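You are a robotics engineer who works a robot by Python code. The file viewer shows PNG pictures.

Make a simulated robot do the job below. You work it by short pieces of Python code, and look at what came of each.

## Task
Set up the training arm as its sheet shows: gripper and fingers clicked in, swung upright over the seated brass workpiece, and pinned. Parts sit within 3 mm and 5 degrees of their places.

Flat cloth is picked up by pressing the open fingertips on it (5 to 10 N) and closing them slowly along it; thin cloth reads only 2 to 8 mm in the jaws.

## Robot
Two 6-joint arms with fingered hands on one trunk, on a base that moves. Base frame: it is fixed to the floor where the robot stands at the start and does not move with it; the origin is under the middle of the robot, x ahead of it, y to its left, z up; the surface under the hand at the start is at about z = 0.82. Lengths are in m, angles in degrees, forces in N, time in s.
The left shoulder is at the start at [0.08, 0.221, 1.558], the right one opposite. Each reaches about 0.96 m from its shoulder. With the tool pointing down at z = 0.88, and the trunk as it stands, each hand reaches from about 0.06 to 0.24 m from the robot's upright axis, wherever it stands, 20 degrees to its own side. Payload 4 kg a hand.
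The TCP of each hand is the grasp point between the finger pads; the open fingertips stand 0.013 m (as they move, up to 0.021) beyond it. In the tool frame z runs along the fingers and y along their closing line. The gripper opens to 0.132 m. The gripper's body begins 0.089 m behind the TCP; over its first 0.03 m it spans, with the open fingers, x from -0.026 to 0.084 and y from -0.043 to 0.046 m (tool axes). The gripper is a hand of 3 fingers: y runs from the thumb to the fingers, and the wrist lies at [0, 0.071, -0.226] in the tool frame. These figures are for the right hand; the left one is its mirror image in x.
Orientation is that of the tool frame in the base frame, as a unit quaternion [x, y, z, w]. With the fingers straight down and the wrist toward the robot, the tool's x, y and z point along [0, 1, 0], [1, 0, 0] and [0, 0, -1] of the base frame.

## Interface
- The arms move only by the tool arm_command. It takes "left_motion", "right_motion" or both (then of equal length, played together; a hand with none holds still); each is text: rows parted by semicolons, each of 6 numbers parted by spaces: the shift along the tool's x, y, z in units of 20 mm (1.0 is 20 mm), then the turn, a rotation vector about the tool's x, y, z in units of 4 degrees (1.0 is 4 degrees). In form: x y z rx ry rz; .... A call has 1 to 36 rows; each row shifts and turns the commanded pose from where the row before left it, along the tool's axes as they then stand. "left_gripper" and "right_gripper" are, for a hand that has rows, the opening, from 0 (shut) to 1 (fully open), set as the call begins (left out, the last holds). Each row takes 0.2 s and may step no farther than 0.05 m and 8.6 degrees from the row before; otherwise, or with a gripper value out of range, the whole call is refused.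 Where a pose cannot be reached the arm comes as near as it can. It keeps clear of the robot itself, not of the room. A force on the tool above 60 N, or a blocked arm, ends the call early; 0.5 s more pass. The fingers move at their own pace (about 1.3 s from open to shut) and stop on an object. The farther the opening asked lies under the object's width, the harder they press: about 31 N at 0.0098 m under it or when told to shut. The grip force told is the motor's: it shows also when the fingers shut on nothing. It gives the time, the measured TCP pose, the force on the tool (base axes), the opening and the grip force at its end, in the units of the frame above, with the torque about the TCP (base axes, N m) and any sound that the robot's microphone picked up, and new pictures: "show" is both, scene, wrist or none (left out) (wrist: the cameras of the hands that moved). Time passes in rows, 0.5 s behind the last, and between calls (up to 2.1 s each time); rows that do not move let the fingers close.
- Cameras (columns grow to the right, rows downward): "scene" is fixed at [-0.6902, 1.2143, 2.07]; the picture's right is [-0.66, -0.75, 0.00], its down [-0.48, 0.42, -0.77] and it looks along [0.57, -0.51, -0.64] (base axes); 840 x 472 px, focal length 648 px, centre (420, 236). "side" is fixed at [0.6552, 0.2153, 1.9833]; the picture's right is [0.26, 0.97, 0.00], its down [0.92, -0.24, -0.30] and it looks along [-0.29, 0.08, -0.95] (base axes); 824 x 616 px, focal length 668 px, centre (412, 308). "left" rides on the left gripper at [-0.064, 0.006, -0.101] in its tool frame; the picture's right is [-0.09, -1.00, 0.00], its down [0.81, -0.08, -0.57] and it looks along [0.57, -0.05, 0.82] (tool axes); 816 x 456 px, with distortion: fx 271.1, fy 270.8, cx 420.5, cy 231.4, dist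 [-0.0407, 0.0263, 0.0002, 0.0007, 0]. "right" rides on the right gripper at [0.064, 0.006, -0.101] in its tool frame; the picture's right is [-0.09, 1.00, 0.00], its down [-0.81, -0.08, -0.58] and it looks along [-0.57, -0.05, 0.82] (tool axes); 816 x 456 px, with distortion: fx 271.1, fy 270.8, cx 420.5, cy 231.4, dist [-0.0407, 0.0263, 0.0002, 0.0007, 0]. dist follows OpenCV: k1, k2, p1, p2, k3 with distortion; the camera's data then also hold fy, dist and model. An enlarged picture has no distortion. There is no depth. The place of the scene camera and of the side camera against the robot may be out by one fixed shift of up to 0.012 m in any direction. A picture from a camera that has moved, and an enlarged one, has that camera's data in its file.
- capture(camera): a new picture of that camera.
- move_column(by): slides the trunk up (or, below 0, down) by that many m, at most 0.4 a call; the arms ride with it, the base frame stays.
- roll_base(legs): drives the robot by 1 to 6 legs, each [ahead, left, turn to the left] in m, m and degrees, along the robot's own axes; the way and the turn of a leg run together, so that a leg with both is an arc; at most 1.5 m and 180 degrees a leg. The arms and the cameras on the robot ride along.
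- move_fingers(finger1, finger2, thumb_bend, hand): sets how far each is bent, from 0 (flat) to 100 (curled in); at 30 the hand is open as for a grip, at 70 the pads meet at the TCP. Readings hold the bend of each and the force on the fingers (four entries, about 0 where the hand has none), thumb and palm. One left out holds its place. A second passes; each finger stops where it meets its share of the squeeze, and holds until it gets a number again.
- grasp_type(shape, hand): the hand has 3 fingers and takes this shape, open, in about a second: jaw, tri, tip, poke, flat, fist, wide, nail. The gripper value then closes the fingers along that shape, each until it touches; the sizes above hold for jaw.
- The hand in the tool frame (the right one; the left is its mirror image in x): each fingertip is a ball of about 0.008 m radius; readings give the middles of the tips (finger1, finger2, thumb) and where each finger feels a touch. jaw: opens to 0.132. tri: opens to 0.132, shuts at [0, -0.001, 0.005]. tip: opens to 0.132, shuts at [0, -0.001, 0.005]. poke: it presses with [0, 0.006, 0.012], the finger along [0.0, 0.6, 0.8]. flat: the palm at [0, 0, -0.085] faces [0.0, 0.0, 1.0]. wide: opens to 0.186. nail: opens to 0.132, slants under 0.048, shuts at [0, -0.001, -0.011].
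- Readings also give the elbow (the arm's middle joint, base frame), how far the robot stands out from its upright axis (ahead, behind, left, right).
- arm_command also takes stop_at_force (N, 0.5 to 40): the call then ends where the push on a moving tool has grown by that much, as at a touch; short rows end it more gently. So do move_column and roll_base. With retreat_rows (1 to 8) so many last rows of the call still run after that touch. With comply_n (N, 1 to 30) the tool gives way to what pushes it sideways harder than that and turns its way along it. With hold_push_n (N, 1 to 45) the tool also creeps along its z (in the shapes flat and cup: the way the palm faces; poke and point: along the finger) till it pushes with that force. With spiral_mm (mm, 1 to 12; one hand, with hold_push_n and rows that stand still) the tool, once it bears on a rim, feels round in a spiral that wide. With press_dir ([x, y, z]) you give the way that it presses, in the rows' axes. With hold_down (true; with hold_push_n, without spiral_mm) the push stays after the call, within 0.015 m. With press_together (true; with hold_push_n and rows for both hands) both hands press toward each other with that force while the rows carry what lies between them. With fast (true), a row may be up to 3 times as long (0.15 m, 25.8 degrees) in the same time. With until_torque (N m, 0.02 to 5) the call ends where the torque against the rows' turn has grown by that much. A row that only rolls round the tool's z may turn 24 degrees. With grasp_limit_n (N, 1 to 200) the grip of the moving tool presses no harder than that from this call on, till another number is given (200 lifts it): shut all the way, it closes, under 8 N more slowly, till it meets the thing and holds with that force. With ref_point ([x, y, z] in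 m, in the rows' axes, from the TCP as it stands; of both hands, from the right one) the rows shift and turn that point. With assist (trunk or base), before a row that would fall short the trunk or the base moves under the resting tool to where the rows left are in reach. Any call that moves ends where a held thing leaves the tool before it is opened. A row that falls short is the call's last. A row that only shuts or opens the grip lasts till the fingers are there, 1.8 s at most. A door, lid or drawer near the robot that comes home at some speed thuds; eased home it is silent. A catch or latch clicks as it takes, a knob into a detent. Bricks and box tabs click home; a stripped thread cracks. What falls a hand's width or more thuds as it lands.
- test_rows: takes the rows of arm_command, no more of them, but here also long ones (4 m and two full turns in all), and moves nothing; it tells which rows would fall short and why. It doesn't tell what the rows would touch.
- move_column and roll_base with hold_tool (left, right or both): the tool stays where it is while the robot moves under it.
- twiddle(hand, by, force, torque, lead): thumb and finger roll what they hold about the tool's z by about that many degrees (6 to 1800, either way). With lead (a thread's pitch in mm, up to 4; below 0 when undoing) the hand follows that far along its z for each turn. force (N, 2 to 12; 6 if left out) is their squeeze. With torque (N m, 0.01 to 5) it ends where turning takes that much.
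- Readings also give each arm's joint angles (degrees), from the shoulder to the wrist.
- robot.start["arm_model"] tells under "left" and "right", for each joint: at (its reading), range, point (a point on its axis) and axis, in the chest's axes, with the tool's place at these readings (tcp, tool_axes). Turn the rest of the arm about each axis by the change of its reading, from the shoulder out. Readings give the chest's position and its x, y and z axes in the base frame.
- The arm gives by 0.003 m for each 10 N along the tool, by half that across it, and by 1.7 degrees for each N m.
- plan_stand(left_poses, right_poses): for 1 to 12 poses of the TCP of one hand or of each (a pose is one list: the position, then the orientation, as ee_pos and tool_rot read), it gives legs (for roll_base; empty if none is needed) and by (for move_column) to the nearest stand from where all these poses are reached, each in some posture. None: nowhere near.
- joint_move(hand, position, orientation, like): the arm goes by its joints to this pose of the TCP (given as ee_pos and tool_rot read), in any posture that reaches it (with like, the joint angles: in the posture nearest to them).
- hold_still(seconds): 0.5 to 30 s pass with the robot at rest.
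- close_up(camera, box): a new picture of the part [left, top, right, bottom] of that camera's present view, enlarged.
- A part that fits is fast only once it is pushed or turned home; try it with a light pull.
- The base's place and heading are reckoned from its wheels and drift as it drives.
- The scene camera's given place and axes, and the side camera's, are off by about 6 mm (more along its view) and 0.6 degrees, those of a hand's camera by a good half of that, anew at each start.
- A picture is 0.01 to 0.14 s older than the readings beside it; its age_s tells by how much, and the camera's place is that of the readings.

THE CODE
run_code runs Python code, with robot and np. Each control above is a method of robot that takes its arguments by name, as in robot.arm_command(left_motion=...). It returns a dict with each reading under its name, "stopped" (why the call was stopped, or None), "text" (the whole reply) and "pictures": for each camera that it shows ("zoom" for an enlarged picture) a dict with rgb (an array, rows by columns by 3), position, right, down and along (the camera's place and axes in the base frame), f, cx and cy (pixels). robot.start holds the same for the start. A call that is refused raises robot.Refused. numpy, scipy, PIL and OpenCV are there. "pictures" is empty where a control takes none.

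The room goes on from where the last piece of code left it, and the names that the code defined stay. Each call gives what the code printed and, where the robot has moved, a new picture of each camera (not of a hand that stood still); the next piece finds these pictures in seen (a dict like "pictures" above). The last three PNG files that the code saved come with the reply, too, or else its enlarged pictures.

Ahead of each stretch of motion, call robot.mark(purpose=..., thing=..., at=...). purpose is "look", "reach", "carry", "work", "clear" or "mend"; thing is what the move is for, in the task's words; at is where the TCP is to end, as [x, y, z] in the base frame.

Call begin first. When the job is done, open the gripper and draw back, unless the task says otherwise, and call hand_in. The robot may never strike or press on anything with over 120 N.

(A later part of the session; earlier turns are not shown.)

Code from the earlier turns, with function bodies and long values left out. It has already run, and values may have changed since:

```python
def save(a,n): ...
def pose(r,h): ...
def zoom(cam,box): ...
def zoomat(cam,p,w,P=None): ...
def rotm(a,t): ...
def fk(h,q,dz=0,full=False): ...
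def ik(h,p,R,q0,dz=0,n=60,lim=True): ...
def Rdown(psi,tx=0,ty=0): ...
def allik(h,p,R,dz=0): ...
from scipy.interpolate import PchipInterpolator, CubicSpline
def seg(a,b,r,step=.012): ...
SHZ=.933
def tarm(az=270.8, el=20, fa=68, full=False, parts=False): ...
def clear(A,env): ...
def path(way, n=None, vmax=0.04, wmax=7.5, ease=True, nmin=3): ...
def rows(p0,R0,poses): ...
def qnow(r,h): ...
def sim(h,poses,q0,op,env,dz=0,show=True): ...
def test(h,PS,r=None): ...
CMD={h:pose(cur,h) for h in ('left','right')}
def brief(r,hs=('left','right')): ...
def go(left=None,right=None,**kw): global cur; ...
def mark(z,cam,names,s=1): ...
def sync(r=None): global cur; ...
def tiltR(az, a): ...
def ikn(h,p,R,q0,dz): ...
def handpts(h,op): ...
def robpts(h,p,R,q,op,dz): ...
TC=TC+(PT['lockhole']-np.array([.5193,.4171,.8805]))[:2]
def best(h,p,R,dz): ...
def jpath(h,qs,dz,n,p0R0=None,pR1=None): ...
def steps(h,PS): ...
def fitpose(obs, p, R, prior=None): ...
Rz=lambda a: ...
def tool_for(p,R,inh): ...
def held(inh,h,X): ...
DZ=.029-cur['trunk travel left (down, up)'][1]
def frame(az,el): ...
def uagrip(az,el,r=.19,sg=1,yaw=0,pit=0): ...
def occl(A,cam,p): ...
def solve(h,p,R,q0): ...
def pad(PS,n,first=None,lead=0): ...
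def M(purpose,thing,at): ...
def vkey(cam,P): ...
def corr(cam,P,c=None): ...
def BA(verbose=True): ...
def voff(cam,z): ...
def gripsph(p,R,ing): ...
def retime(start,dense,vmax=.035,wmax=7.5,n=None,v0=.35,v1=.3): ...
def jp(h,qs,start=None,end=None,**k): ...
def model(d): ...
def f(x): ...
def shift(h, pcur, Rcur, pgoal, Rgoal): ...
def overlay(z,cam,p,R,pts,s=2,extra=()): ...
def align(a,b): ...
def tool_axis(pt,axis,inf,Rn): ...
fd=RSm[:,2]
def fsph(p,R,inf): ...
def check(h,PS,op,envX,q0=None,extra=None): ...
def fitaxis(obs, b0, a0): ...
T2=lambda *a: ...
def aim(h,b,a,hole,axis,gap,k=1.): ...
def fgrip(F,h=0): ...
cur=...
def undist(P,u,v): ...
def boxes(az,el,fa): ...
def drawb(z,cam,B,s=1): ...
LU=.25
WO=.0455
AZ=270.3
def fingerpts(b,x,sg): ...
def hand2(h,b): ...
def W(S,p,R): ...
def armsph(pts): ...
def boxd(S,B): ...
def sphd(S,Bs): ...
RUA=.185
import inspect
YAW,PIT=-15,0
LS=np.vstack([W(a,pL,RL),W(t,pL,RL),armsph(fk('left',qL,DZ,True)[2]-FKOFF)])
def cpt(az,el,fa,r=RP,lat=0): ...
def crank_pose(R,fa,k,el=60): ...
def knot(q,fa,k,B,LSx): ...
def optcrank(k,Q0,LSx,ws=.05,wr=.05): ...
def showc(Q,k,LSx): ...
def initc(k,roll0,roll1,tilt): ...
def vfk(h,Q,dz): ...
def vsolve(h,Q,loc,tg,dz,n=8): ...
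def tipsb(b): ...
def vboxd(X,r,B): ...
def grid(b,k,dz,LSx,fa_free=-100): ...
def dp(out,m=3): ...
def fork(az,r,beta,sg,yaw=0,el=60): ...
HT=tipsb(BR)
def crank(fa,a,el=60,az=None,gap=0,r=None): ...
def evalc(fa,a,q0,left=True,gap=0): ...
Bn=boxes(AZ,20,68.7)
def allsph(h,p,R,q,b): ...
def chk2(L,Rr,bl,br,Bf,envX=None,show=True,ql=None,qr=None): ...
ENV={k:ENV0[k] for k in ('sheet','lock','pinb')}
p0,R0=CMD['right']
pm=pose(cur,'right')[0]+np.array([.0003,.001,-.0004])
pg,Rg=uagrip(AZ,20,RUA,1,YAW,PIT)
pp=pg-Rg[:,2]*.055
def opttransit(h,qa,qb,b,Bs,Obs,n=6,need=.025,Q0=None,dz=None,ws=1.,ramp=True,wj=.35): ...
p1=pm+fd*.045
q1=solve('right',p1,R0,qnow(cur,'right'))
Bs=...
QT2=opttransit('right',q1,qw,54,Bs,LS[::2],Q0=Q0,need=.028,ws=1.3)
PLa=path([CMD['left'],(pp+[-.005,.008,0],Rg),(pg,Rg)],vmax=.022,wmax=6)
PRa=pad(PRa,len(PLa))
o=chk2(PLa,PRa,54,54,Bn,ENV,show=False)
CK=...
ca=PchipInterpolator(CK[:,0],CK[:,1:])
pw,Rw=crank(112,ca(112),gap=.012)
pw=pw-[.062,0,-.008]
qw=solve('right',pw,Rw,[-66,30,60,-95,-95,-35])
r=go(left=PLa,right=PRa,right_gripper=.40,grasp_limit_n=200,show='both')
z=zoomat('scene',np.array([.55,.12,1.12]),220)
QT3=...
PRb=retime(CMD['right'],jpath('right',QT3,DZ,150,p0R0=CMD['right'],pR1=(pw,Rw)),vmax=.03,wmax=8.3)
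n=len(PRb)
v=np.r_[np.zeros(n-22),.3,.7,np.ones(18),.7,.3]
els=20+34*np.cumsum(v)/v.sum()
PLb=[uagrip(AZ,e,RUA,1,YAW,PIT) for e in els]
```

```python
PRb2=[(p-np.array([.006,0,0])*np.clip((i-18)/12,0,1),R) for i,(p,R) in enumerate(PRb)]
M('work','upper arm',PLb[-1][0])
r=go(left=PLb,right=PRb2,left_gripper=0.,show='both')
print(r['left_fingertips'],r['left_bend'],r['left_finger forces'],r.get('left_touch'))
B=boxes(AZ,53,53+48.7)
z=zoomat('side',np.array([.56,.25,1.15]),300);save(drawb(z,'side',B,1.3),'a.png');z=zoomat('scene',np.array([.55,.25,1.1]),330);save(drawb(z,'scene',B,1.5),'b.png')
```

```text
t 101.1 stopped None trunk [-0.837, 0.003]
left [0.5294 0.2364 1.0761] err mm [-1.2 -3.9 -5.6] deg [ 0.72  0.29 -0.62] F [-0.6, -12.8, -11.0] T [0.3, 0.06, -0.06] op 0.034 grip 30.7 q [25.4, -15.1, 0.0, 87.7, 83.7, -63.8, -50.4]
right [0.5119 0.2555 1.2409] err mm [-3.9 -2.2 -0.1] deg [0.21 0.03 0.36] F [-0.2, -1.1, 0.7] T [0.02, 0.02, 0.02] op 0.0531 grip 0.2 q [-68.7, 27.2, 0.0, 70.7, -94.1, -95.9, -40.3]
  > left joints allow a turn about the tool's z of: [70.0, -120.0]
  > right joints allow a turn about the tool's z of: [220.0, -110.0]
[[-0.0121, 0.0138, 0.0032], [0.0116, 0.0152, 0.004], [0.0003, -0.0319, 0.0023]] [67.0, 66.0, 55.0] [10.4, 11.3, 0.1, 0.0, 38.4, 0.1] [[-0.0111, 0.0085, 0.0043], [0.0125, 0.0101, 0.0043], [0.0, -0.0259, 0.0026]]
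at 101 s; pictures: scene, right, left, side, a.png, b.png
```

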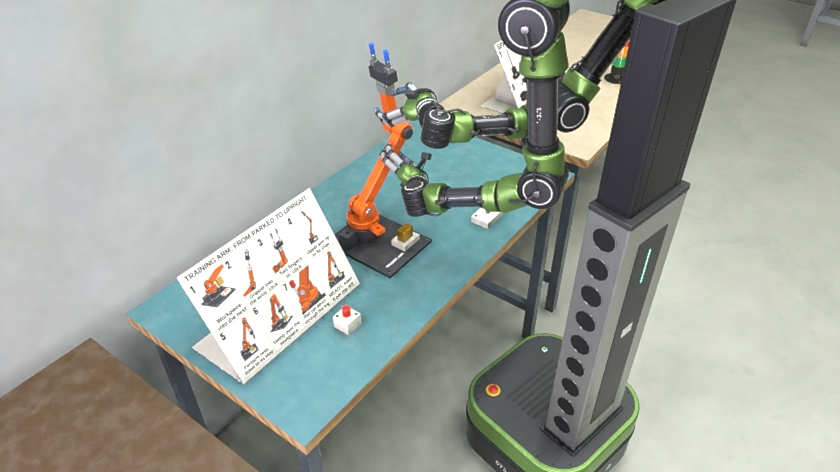

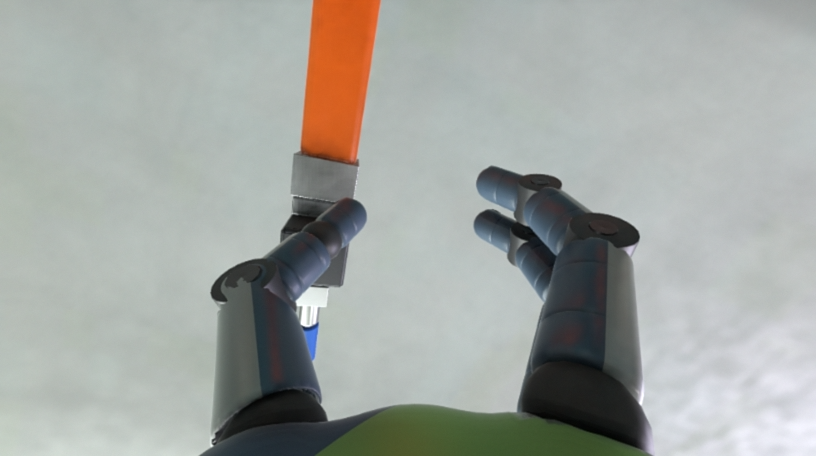

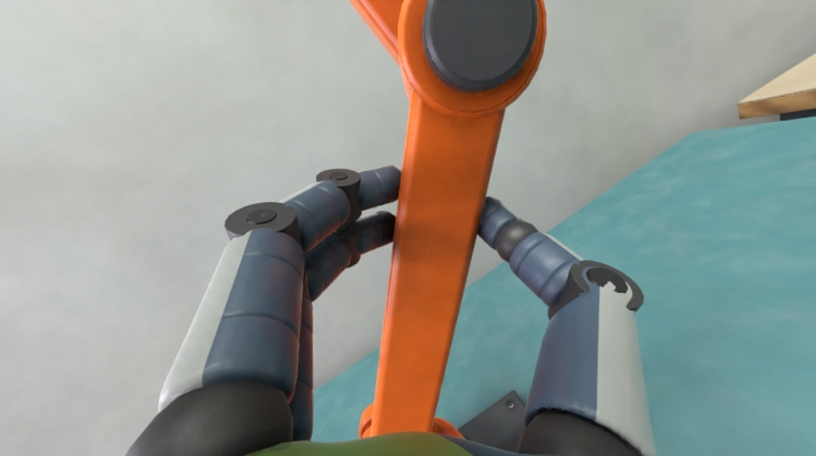

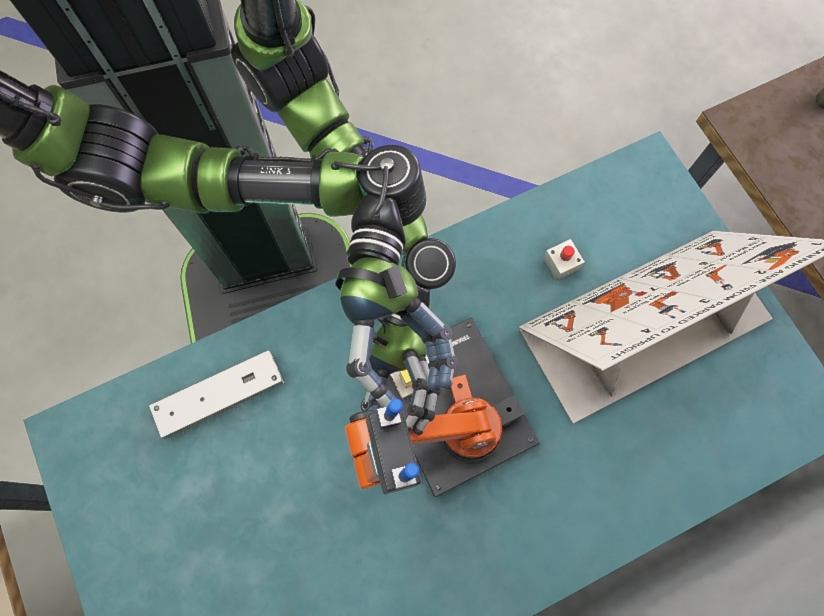

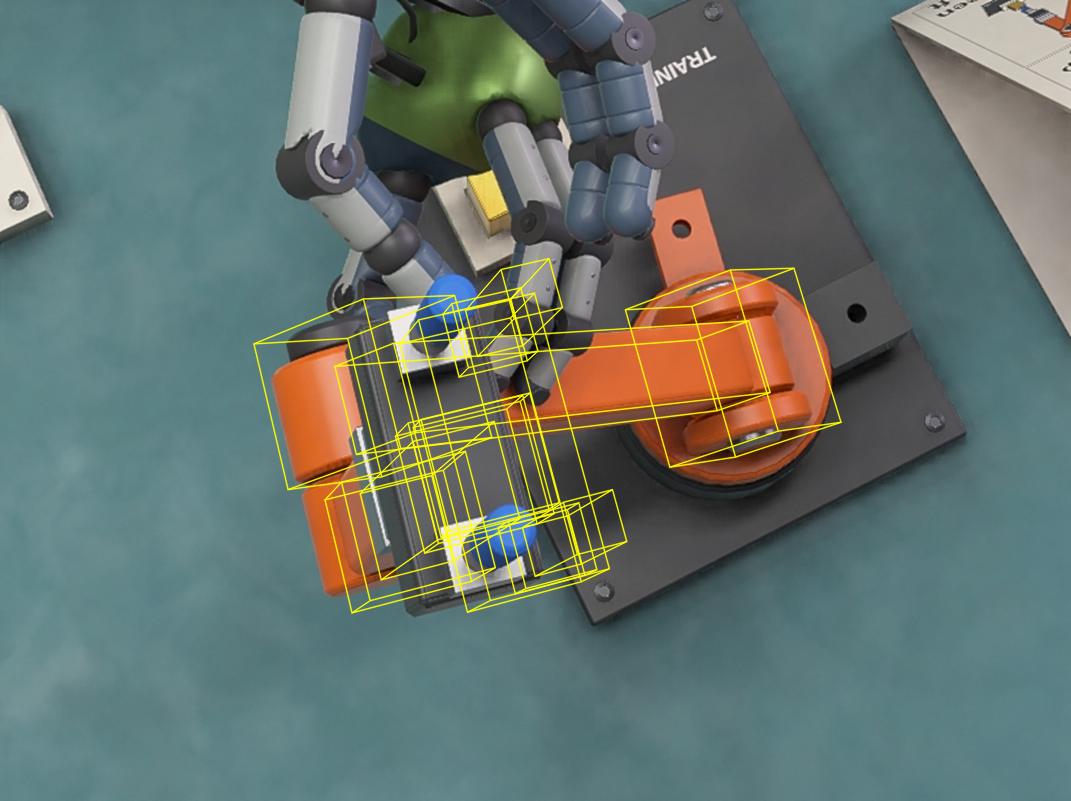

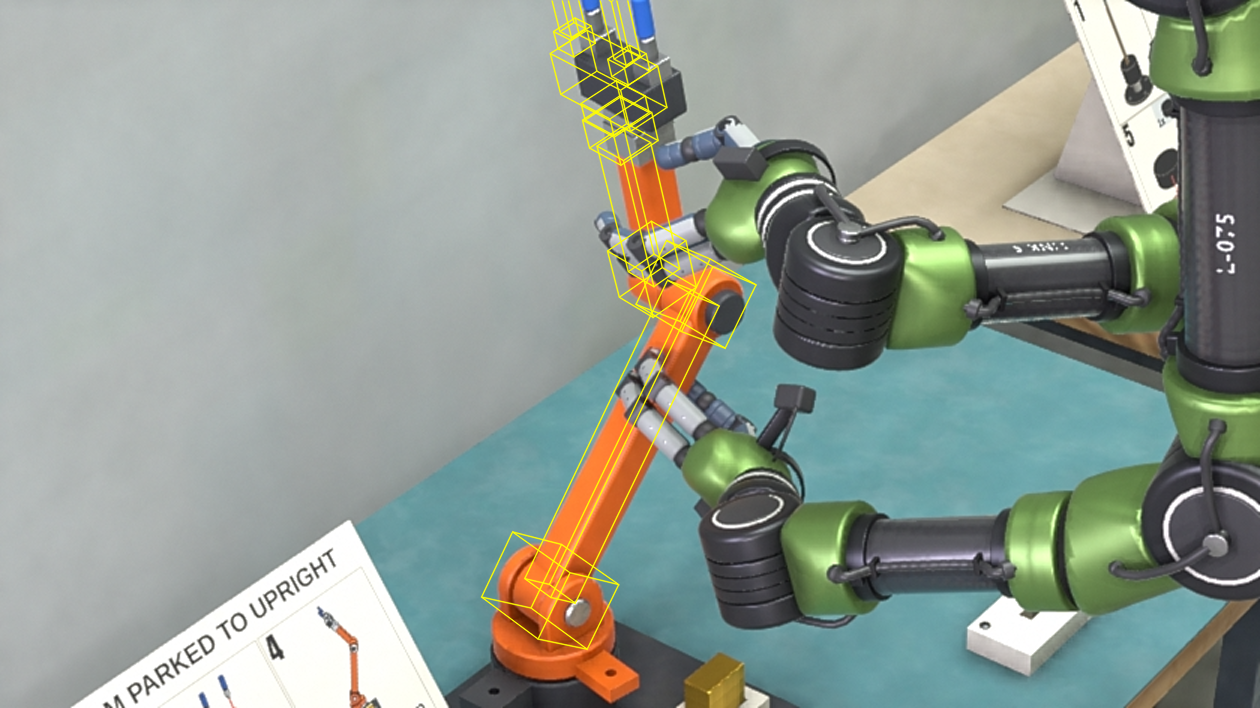

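```python
def ual(ec,lag): return uagrip(AZ,ec,RUA,1,YAW,PIT)[0],uagrip(AZ,ec-lag,RUA,1,YAW,PIT)[1]
ecs=np.r_[55,56.5,58,59.5,61,62.5,63.7,64.7,65.7,66.7,67.7,68.7,69.7,70.7,71.7,72.7,73.7]
PLc=[ual(e,min(4+max(0,e-64),(e-54)*.8)) for e in ecs]
chk2(PLc[::4],None,61.5,54,lambda i:boxes(AZ,min(60,ecs[4*i]-5),min(60,ecs[4*i]-5)+48.7),ENV)
t=robot.test_rows(left_motion=rows(*CMD['left'],PLc))['text'];print(t)
assert 'short' not in t
M('work','upper arm',ual(63,0)[0])
r=go(left=PLc,stop_at_force=9,show='both')
print(r['left_fingertips'],r['left_bend'],r['left_finger forces'],r.get('left_touch'))
B=boxes(AZ,60,60+48.7)
z=zoomat('side',np.array([.56,.27,1.15]),260);save(drawb(z,'side',B,1.3),'a.png');z=zoomat('scene',np.array([.55,.27,1.15]),400);save(drawb(z,'scene',B,1.7),'b.png')
```

```text
0 L [ 26 -15  89  84 -64 -49] R [-69  28  70 -94 -96 -40] ik 0 L-arm -16 R-arm 13 L-R 53 env 121
1 L [ 29 -15  89  84 -68 -47] R [-69  28  70 -94 -96 -40] ik 0 L-arm -16 R-arm 26 L-R 46 env 129
2 L [ 32 -14  89  86 -71 -45] R [-69  28  70 -94 -96 -40] ik 0 L-arm -18 R-arm 30 L-R 45 env 135
3 L [ 34 -13  89  85 -73 -44] R [-69  28  70 -94 -96 -40] ik 0 L-arm -15 R-arm 30 L-R 47 env 140
4 L [ 36 -12  89  84 -75 -43] R [-69  28  70 -94 -96 -40] ik 0 L-arm -8 R-arm 30 L-R 52 env 146
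every row is in reach
left fingertips at the last pose, as now bent (base frame): [[0.531, 0.303, 1.129], [0.537, 0.317, 1.11], [0.533, 0.269, 1.095]]
t 104.0 stopped stopped in row 12 (left hand): the force on the tool changed by as much as was asked; the commanded pose now lies on the row's line, as far along as the tool got trunk [-0.837, 0.003]
left [0.5293 0.2648 1.095 ] err mm [ -1.  -31.9 -14.4] deg [-0.17  0.83 -1.39] F [2.4, -10.8, -1.0] T [-0.11, -0.03, 0.01] op 0.0342 grip 31.0 q [30.7, -13.6, 0.0, 88.0, 85.4, -71.7, -45.1]
  > left joints allow a turn about the tool's z of: [80.0, -120.0]
  > stopped in row 12 (left hand): the force on the tool changed by as much as was asked; the commanded pose now lies on the row's line, as far along as the tool got
[[-0.0121, 0.0138, 0.0032], [0.0119, 0.0145, 0.0029], [0.0006, -0.0323, 0.0032]] [67.0, 67.0, 55.0] [12.3, 11.9, 0.1, 0.1, 34.1, 0.0] [[-0.0118, 0.0089, 0.0041], [0.0124, 0.0089, 0.0035], [0.0001, -0.0267, 0.003]]
at 104 s; pictures: scene, left, side, a.png, b.png
```

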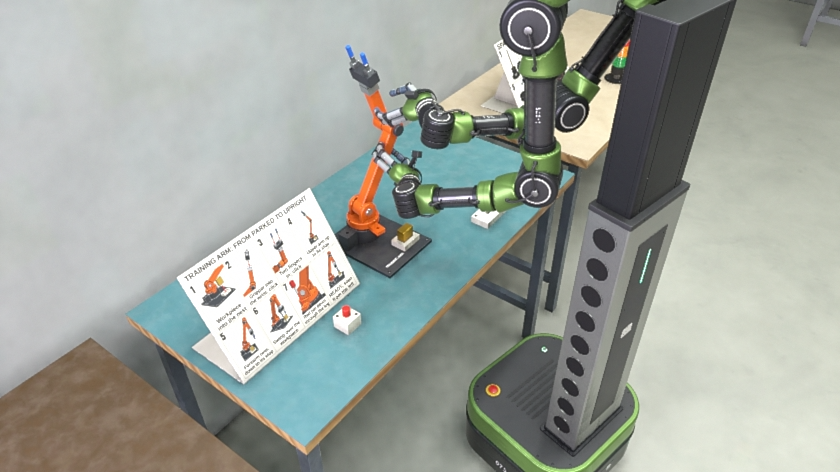

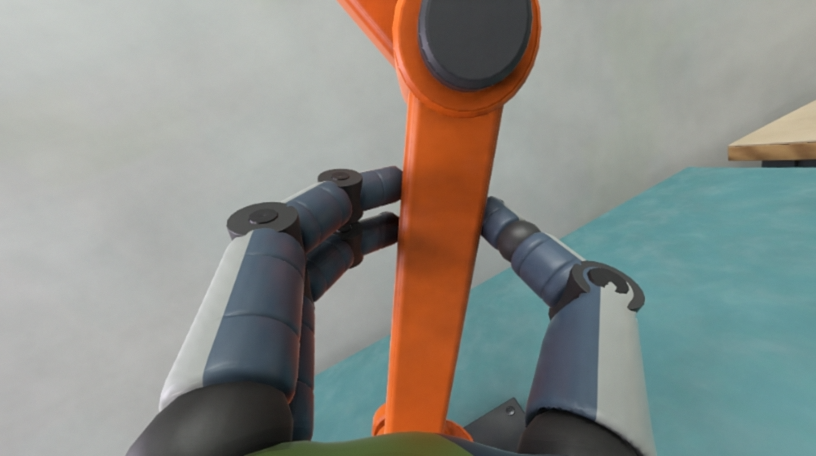

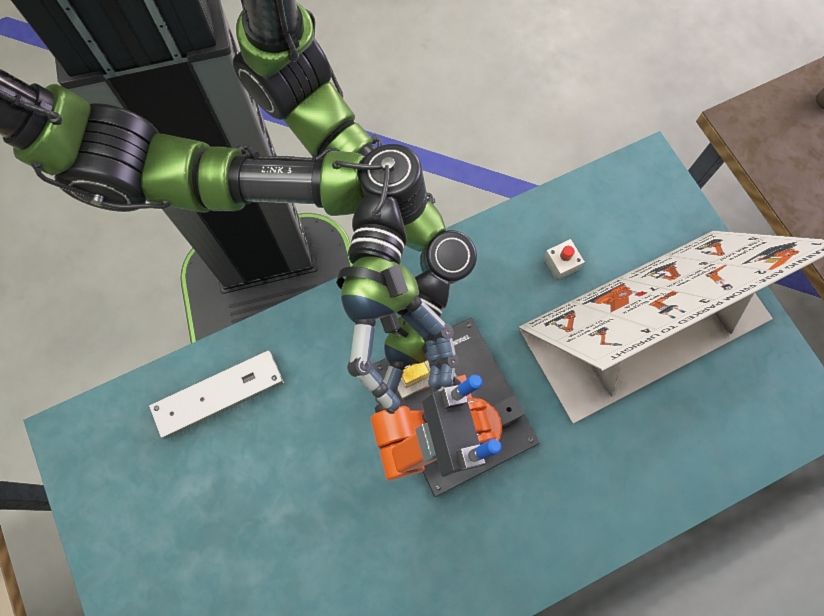

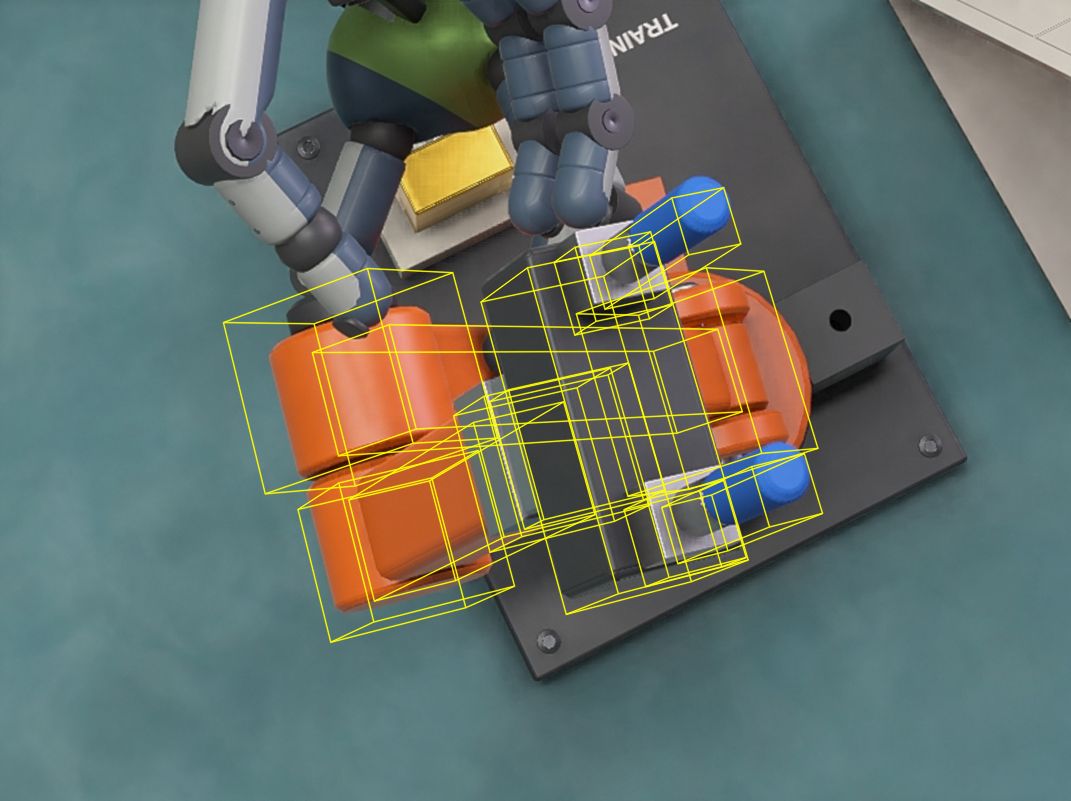

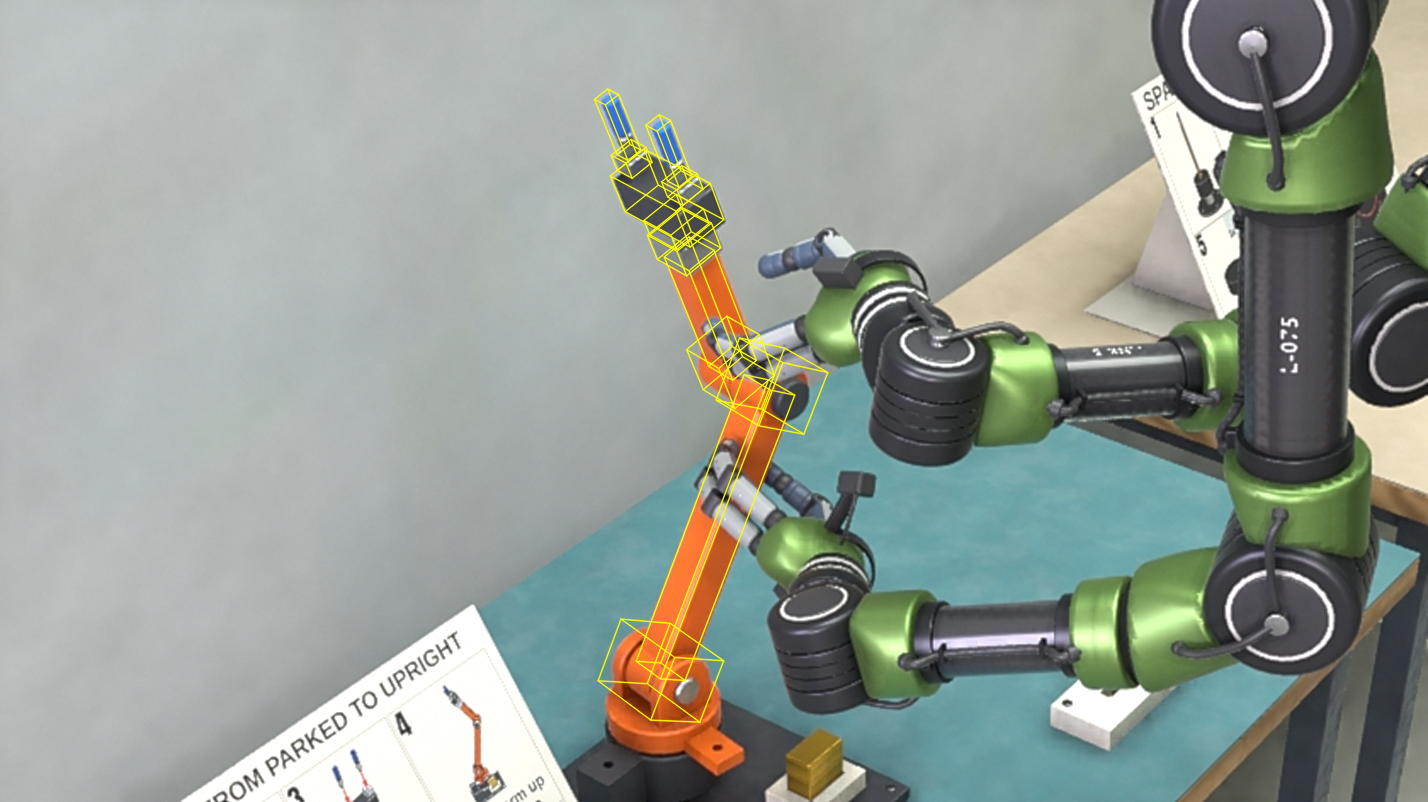

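```python
def ftips(az,el,fa,r=.248):
    e,t,w=frame(az,el);f,n,_=frame(az,fa);F=np.r_[TC,SHZ]+LU*e+WO*w;return [F+r*f+s*.03*w for s in (-1,1)]
B=boxes(269,60,108.7)
zs=zoomat('side',np.array([.58,.275,1.3]),150);save(drawb(zs,'side',{k:B[k] for k in('body','f1','f2','fa','boss2','wr')},1.6),'a.png')
zc=zoomat('scene',np.array([.58,.28,1.31]),140);save(drawb(zc,'scene',{k:B[k] for k in('body','f1','f2','fa','wr')},1.6),'b.png')
zr=robot.capture(camera='right')['pictures']['right'];z=zoom('right',[208,0,608,224]);save(drawb(z,'right',{k:B[k] for k in('fa','wr')},1.5),'c.png')
```

```text
at 104 s; pictures: a.png, b.png, c.png
```

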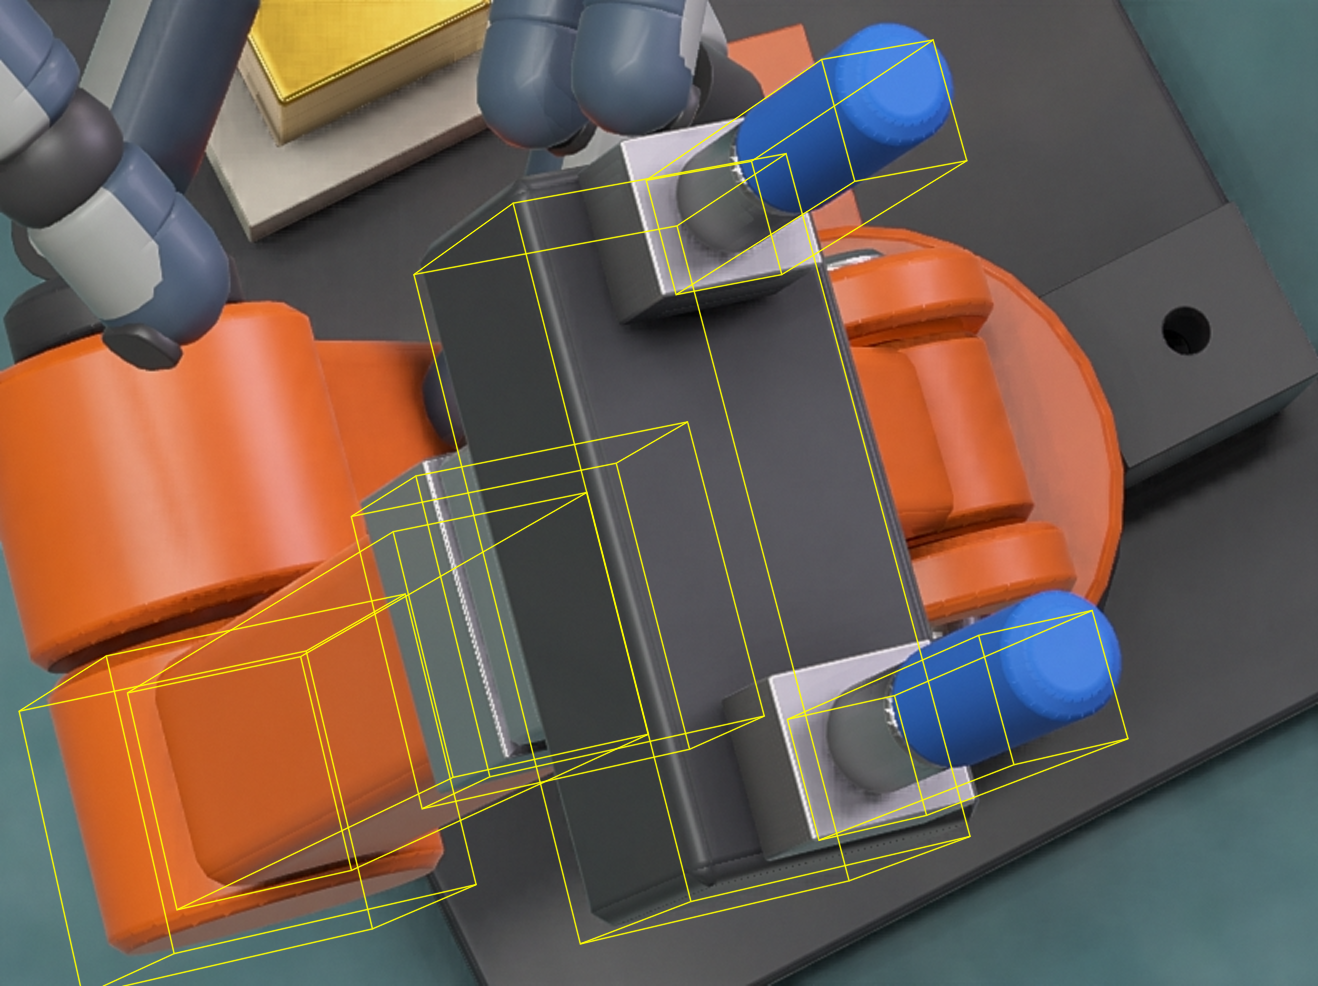

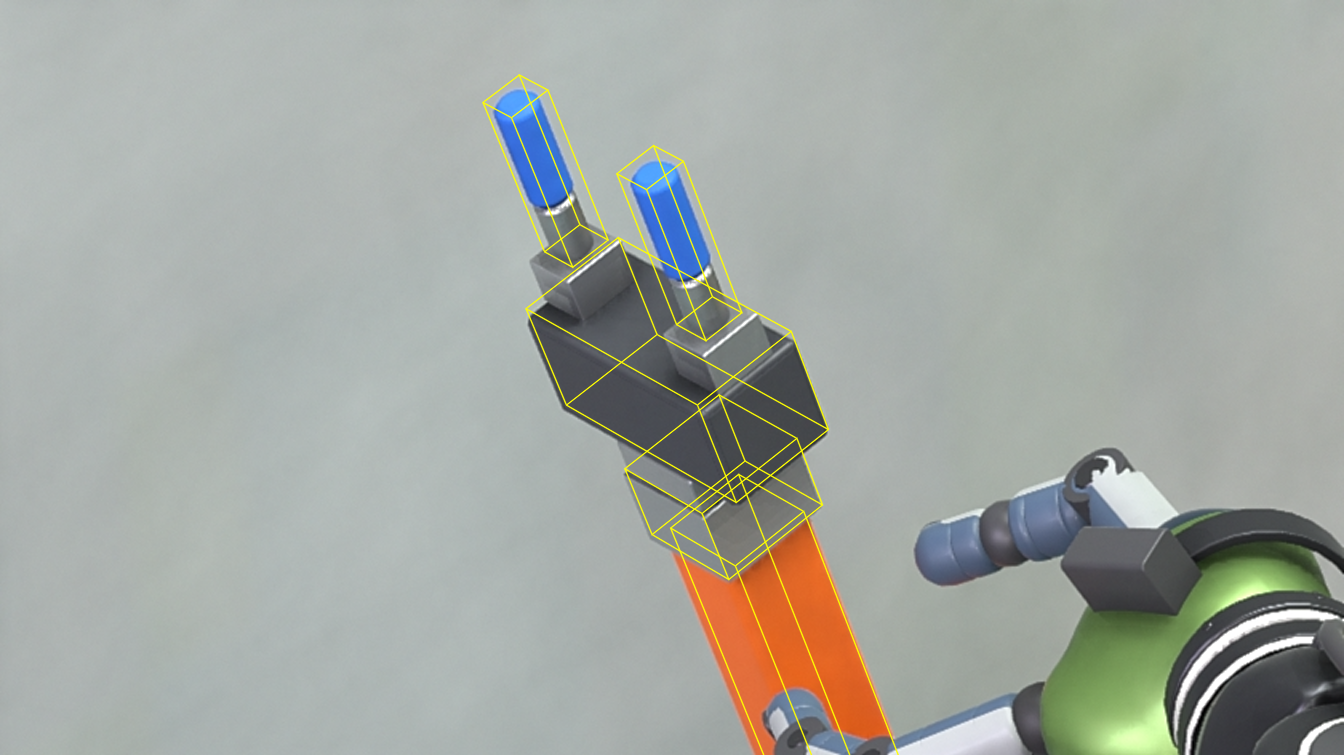

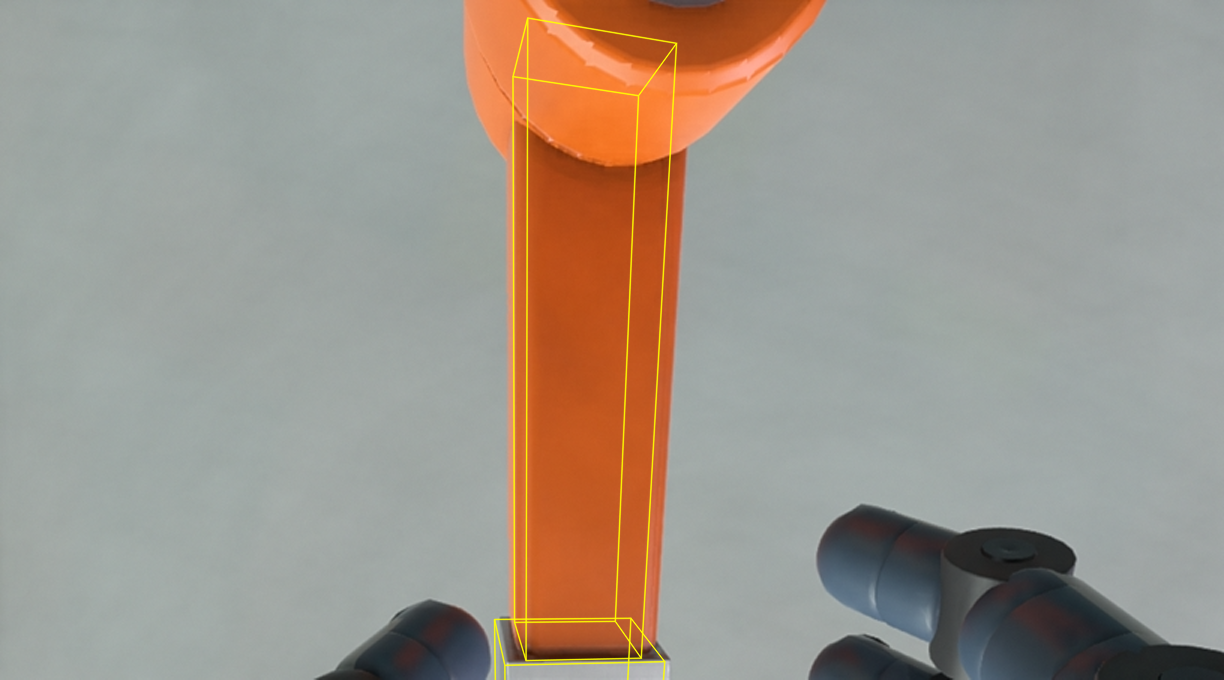

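```python
src=inspect.getsource(boxes).replace('[LU/2,.014,.016]','[LU/2,.0175,.016]').replace('[.057,.013,.015]','[.057,.0155,.015]');exec(src)
exec(inspect.getsource(crank).replace('(.013+.008+gap-h)','(.0155+.008+gap-h)'))
WO=.0435;AZ0=AZ;AZ=269.2;RB=.09
pl,Rl=pose(cur,'left');CMD['left']=(pl+np.array([-.0006,.004,.0004]),Rl)
pr,Rr_=pose(cur,'right');CMD['right']=((pr+CMD['right'][0])/2,CMD['right'][1])
ql=qnow(cur,'left');LS=allsph('left',pl,Rl,ql,60)
def crk(fc,lag,gap=0):
    # the hand leads the forearm by lag degrees, which its give takes up
    p,R=crank(fc+lag,ca(fc+lag),gap=gap-np.radians(lag)*RB);return p,R
pa,Ra=crank(108.7,ca(108.7),gap=.010);p0,R0=CMD['right']
ap=path([(p0,R0),(pa-[.022,0,-.002],Ra),(pa-[.003,0,0],Ra)],n=40,ease=False)
arc=[crk(108.7,0,g) for g in np.linspace(.008,0,6)]+[crk(f,min(5,(108.7-f)*.6)) for f in np.linspace(108,-40,150)]
dense=ap+arc
P5=retime(CMD['right'],dense,vmax=.016,wmax=7.0);print(len(P5),steps('right',P5))
def fa_of(p,R):
    e,t,w=frame(AZ,60);u,Z,_=frame(AZ,0);F=np.r_[TC,SHZ]+LU*e;c=(W(HT[:2],p,R)[:,:3]-F);a=np.degrees(np.arctan2(c@Z,c@u))-np.degrees(np.arcsin(.0235/np.hypot(c@Z,c@u)));return min(108.7,a.min())
fs=[fa_of(*x) for x in P5];print(np.round(fs))
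tL=frame(AZ,60)[1];L5=[(CMD['left'][0]+tL*.0035*min(1,(i+1)/4),CMD['left'][1]) for i in range(len(P5))]
chk2(L5,P5,60,54,lambda i:boxes(AZ,60,fs[i]),ENV);
print(robot.test_rows(left_motion=rows(*CMD['left'],L5),right_motion=rows(*CMD['right'],P5))['text'])
```

```text
33 (np.float64(0.01569433174958494), np.float64(5.700094986636699))
[109. 109. 109. 109. 109. 106.  98.  93.  88.  82.  77.  72.  67.  61.  56.  51.  45.  40.  34.  29.  23.  18.  12.   7.   1.  -5. -11. -17. -23.
 -29. -35. -39. -41.]
0 L [ 32 -13  88  85 -73 -45] R [-68  28  70 -94 -96 -40] ik 0 L-arm -14 R-arm 24 L-R 46 env 132
1 L [ 32 -13  88  85 -73 -44] R [-67  29  69 -93 -95 -38] ik 0 L-arm -15 R-arm 16 L-R 46 env 132
2 L [ 32 -13  88  85 -73 -44] R [-66  30  67 -92 -95 -36] ik 0 L-arm -16 R-arm 9 L-R 47 env 133
3 L [ 32 -13  89  85 -73 -44] R [-64  31  65 -92 -94 -35] ik 0 L-arm -17 R-arm 9 L-R 51 env 133
4 L [ 32 -13  89  85 -73 -44] R [-63  32  62 -92 -92 -34] ik 0 L-arm -17 R-arm 8 L-R 57 env 133
5 L [ 32 -13  89  85 -73 -44] R [-62  30  66 -91 -91 -35] ik 0 L-arm -17 R-arm 0 L-R 66 env 133
6 L [ 32 -13  89  85 -73 -44] R [-61  28  71 -89 -91 -33] ik 0 L-arm -17 R-arm 0 L-R 70 env 133
7 L [ 32 -13  89  85 -73 -44] R [-61  27  74 -86 -92 -30] ik 0 L-arm -17 R-arm 0 L-R 71 env 133
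8 L [ 32 -13  89  85 -73 -44] R [-60  25  77 -83 -92 -27] ik 0 L-arm -17 R-arm 0 L-R 71 env 133
9 L [ 32 -13  89  85 -73 -44] R [-59  23  80 -80 -92 -23] ik 0 L-arm -17 R-arm 0 L-R 71 env 133
10 L [ 32 -13  89  85 -73 -44] R [-59  22  83 -77 -92 -19] ik 0 L-arm -17 R-arm 0 L-R 71 env 133
11 L [ 32 -13  89  85 -73 -44] R [-58  20  85 -74 -91 -15] ik 0 L-arm -17 R-arm 0 L-R 70 env 133
12 L [ 32 -13  89  85 -73 -44] R [-57  18  87 -71 -91 -11] ik 0 L-arm -17 R-arm 0 L-R 70 env 133
13 L [ 32 -13  89  85 -73 -44] R [-57  17  89 -67 -90  -7] ik 0 L-arm -17 R-arm 0 L-R 70 env 133
14 L [ 32 -13  89  85 -73 -44] R [-56  15  91 -64 -89  -3] ik 0 L-arm -17 R-arm 0 L-R 69 env 133
15 L [ 32 -13  89  85 -73 -44] R [-55  14  92 -61 -87   2] ik 0 L-arm -17 R-arm 0 L-R 68 env 133
16 L [ 32 -13  89  85 -73 -44] R [-54  13  93 -58 -86   6] ik 0 L-arm -17 R-arm 0 L-R 66 env 133
17 L [ 32 -13  89  85 -73 -44] R [-54  12  94 -54 -85  10] ik 0 L-arm -17 R-arm 0 L-R 65 env 133
18 L [ 32 -13  89  85 -73 -44] R [-53  11  95 -51 -84  14] ik 0 L-arm -17 R-arm 0 L-R 63 env 133
19 L [ 32 -13  89  85 -73 -44] R [-53  10  95 -47 -83  18] ik 0 L-arm -17 R-arm 0 L-R 61 env 133
20 L [ 32 -13  89  85 -73 -44] R [-52   9  96 -43 -82  22] ik 0 L-arm -17 R-arm 0 L-R 60 env 133
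21 L [ 32 -13  89  85 -73 -44] R [-51   8  97 -39 -80  25] ik 0 L-arm -17 R-arm 0 L-R 59 env 133
22 L [ 32 -13  89  85 -73 -44] R [-50   7  97 -35 -78  28] ik 0 L-arm -17 R-arm 0 L-R 58 env 133
23 L [ 32 -13  89  85 -73 -44] R [-49   6  97 -31 -76  30] ik 0 L-arm -17 R-arm 0 L-R 58 env 133
24 L [ 32 -13  89  85 -73 -44] R [-48   6  98 -26 -74  32] ik 0 L-arm -17 R-arm 0 L-R 58 env 133
25 L [ 32 -13  89  85 -73 -44] R [-47   5  98 -21 -71  34] ik 0 L-arm -17 R-arm 0 L-R 58 env 133
26 L [ 32 -13  89  85 -73 -44] R [-46   4  98 -16 -69  35] ik 0 L-arm -17 R-arm 0 L-R 59 env 133
27 L [ 32 -13  89  85 -73 -44] R [-45   4  98 -11 -67  35] ik 0 L-arm -17 R-arm 0 L-R 60 env 133
28 L [ 32 -13  89  85 -73 -44] R [-43   4  97  -5 -65  35] ik 0 L-arm -17 R-arm 0 L-R 62 env 133
29 L [ 32 -13  89  85 -73 -44] R [-42   3  96   1 -63  34] ik 0 L-arm -17 R-arm 0 L-R 64 env 133
30 L [ 32 -13  89  85 -73 -44] R [-40   3  95   8 -61  32] ik 0 L-arm -17 R-arm 0 L-R 67 env 133
31 L [ 32 -13  89  85 -73 -44] R [-39   3  94  13 -59  31] ik 0 L-arm -17 R-arm 0 L-R 63 env 133
32 L [ 32 -13  89  85 -73 -44] R [-39   3  94  15 -58  30] ik 0 L-arm -17 R-arm 0 L-R 60 env 133
every row is in reach
left fingertips at the last pose, as now bent (base frame): [[0.529, 0.276, 1.115], [0.534, 0.288, 1.095], [0.53, 0.241, 1.081]]
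right fingertips at the last pose, as now bent (base frame): [[0.573, 0.149, 1.117], [0.577, 0.129, 1.104], [0.541, 0.165, 1.056]]
at 104 s; pictures: scene, side
```

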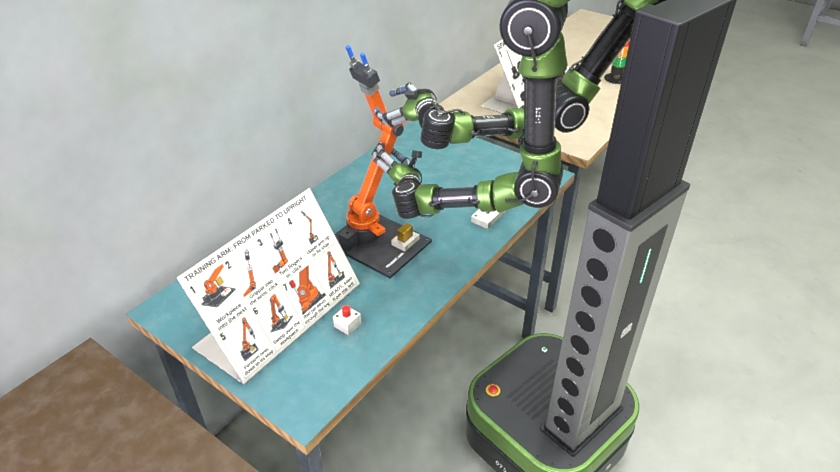

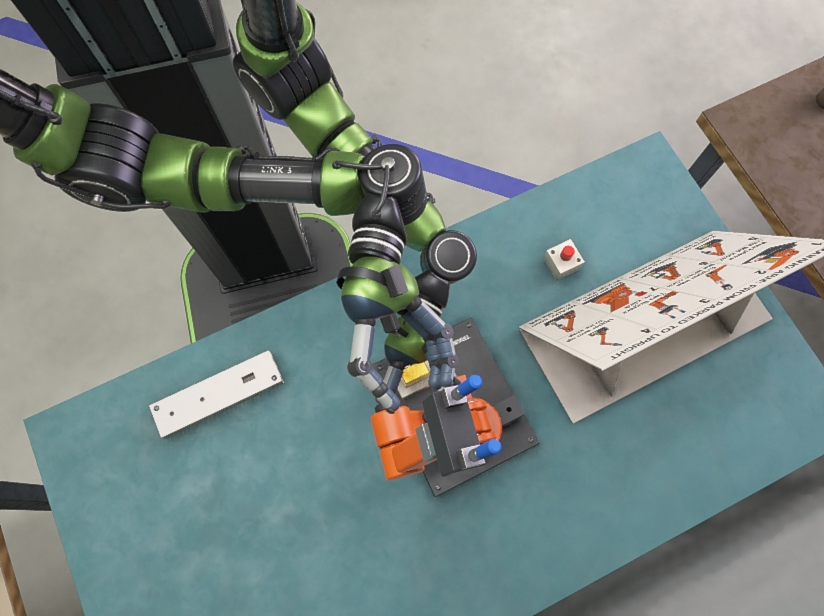

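```python
def crk(fc,lag,gap=0):
    a=ca(fc+lag);p,R=crank(fc+lag,a,gap=gap-np.radians(lag)*RB);return p+frame(AZ,0)[2]*.008*np.radians(a[1]-8),R
pa,Ra=crk(108.7,0,.006);pb,_=crk(108.7,0,.011)
PA=path([CMD['right'],(pb-[.02,0,-.002],Ra),(pa,Ra)],n=7)
LA=[(CMD['left'][0]+tL*.0033*min(1,(i+1)/4),CMD['left'][1]) for i in range(len(PA))]
M('reach','forearm',pa)
r=go(left=LA,right=PA,show='both')
print(r['left_finger forces'],r['right_finger forces'],r.get('left_mean force'))
B=boxes(AZ,60,108.7)
z=zoom('right',[208,60,608,284]);save(drawb(z,'right',{k:B[k] for k in('fa','wr')},1.3),'a.png')
```

```text
t 105.9 stopped None trunk [-0.837, 0.003]
left [0.5291 0.2649 1.0951] err mm [ 0.4 -6.8 -1.9] deg [-0.1   0.23  0.13] F [4.8, -13.6, -3.6] T [-0.17, 0.02, 0.02] op 0.034 grip 30.9 q [31.1, -13.7, 0.0, 88.2, 85.2, -72.1, -44.9]
right [0.5777 0.2492 1.2404] err mm [ 0.7 -0.6  0.8] deg [0.56 0.02 0.49] F [-0.1, 0.4, -0.6] T [-0.04, -0.05, 0.04] op 0.0531 grip 0.1 q [-62.7, 31.4, 0.0, 64.1, -91.6, -91.8, -34.1]
  > left joints allow a turn about the tool's z of: [80.0, -120.0]
  > right joints allow a turn about the tool's z of: [220.0, -110.0]
[11.3, 11.3, 0.0, 0.0, 36.6, 0.1] [0.0, 0.1, 0.0, 0.0, 0.1, 0.0] None
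at 106 s; pictures: scene, right, side, a.png
```

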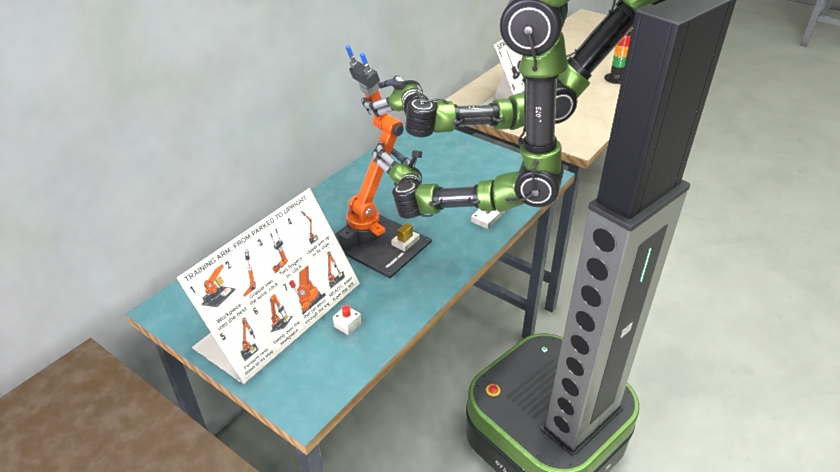

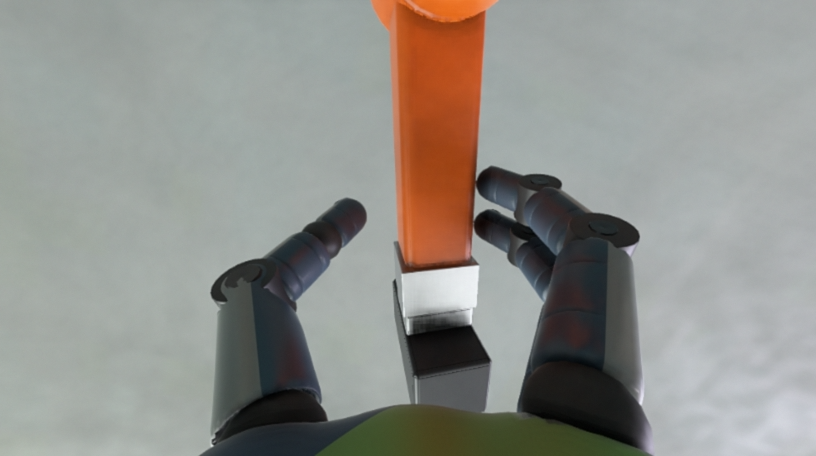

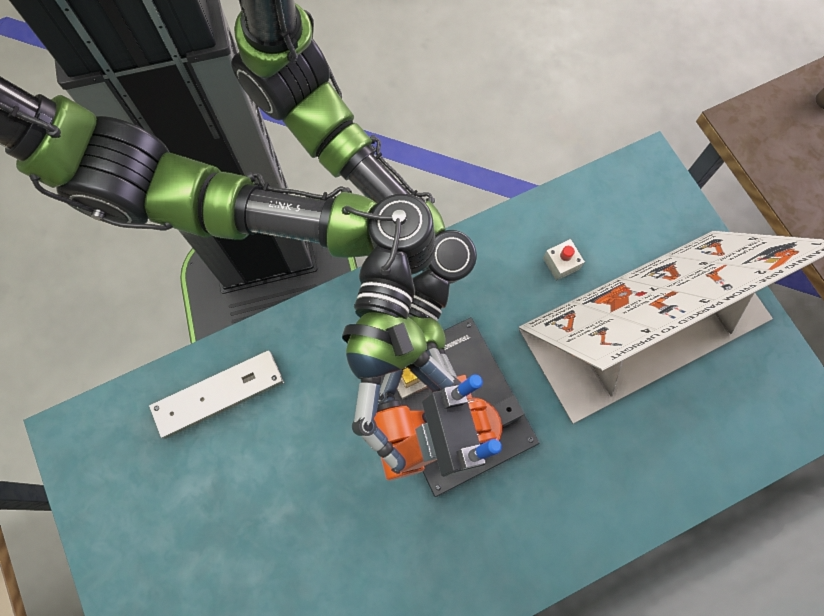

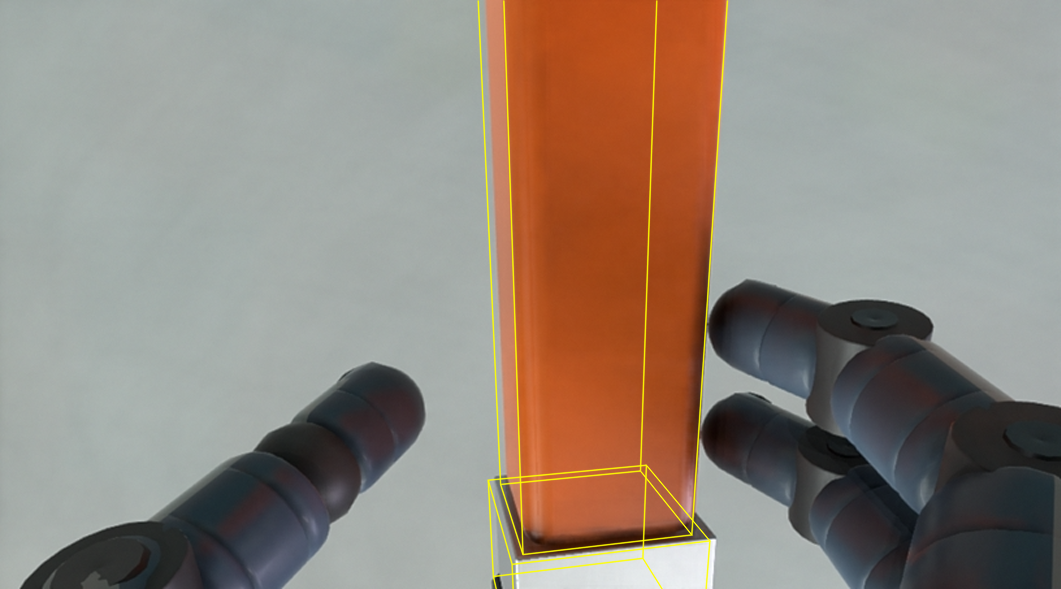

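```python
arc=[crk(108.7,0,g) for g in np.linspace(.005,0,5)]+[crk(f,min(5,(108.7-f)*.6)) for f in np.linspace(108,-38,150)]
P5=retime(CMD['right'],arc,vmax=.016,wmax=7.2,v0=.3);print(len(P5),steps('right',P5))
t=robot.test_rows(right_motion=rows(*CMD['right'],P5))['text'];assert 'short' not in t,t
M('work','forearm',P5[-1][0])
r=go(right=P5,show='both')
brief(r,['left']);print(r['right_fingertips'],r['right_bend'],r['right_finger forces'],r.get('right_touch'))
B=boxes(AZ,60,-33)
z=zoomat('side',np.array([.57,.15,1.1]),300);save(drawb(z,'side',B,1.4),'a.png');z=zoomat('scene',np.array([.55,.2,1.08]),300);save(drawb(z,'scene',B,1.6),'b.png')
```

```text
28 (np.float64(0.010682999918491564), np.float64(5.772963235331462))
t 112.2 stopped None trunk [-0.837, 0.003]
right [0.5563 0.1467 1.0865] err mm [-1.4 -2.2 -1.3] deg [0.55 0.1  0.19] F [-1.9, -2.2, 2.6] T [0.09, -0.07, -0.04] op 0.053 grip 0.0 q [-38.9, 3.1, 0.0, 93.9, 13.3, -58.2, 29.7]
  > right joints allow a turn about the tool's z of: [110.0, -220.0]
t 112.2 stopped None trunk [-0.837, 0.003]
left [0.5276 0.2641 1.0951] err mm [-1.1 -7.6 -1.9] deg [0.01 0.31 0.08] F [2.1, -10.0, -4.7] T [-0.1, 0.03, -0.04] op 0.0341 grip 31.1 q [31.3, -13.6, 0.0, 88.2, 85.0, -72.3, -44.8]
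  > right joints allow a turn about the tool's z of: [110.0, -220.0]
[[0.0126, 0.0344, 0.0051], [-0.0117, 0.0343, 0.0053], [-0.0002, -0.0351, 0.0042]] [54.0, 54.0, 54.0] [3.4, 0.1, 0.0, 0.1, 0.1, 0.0] [[0.0115, 0.0291, 0.0085], None, None]
at 112 s; pictures: scene, right, side, a.png, b.png
```

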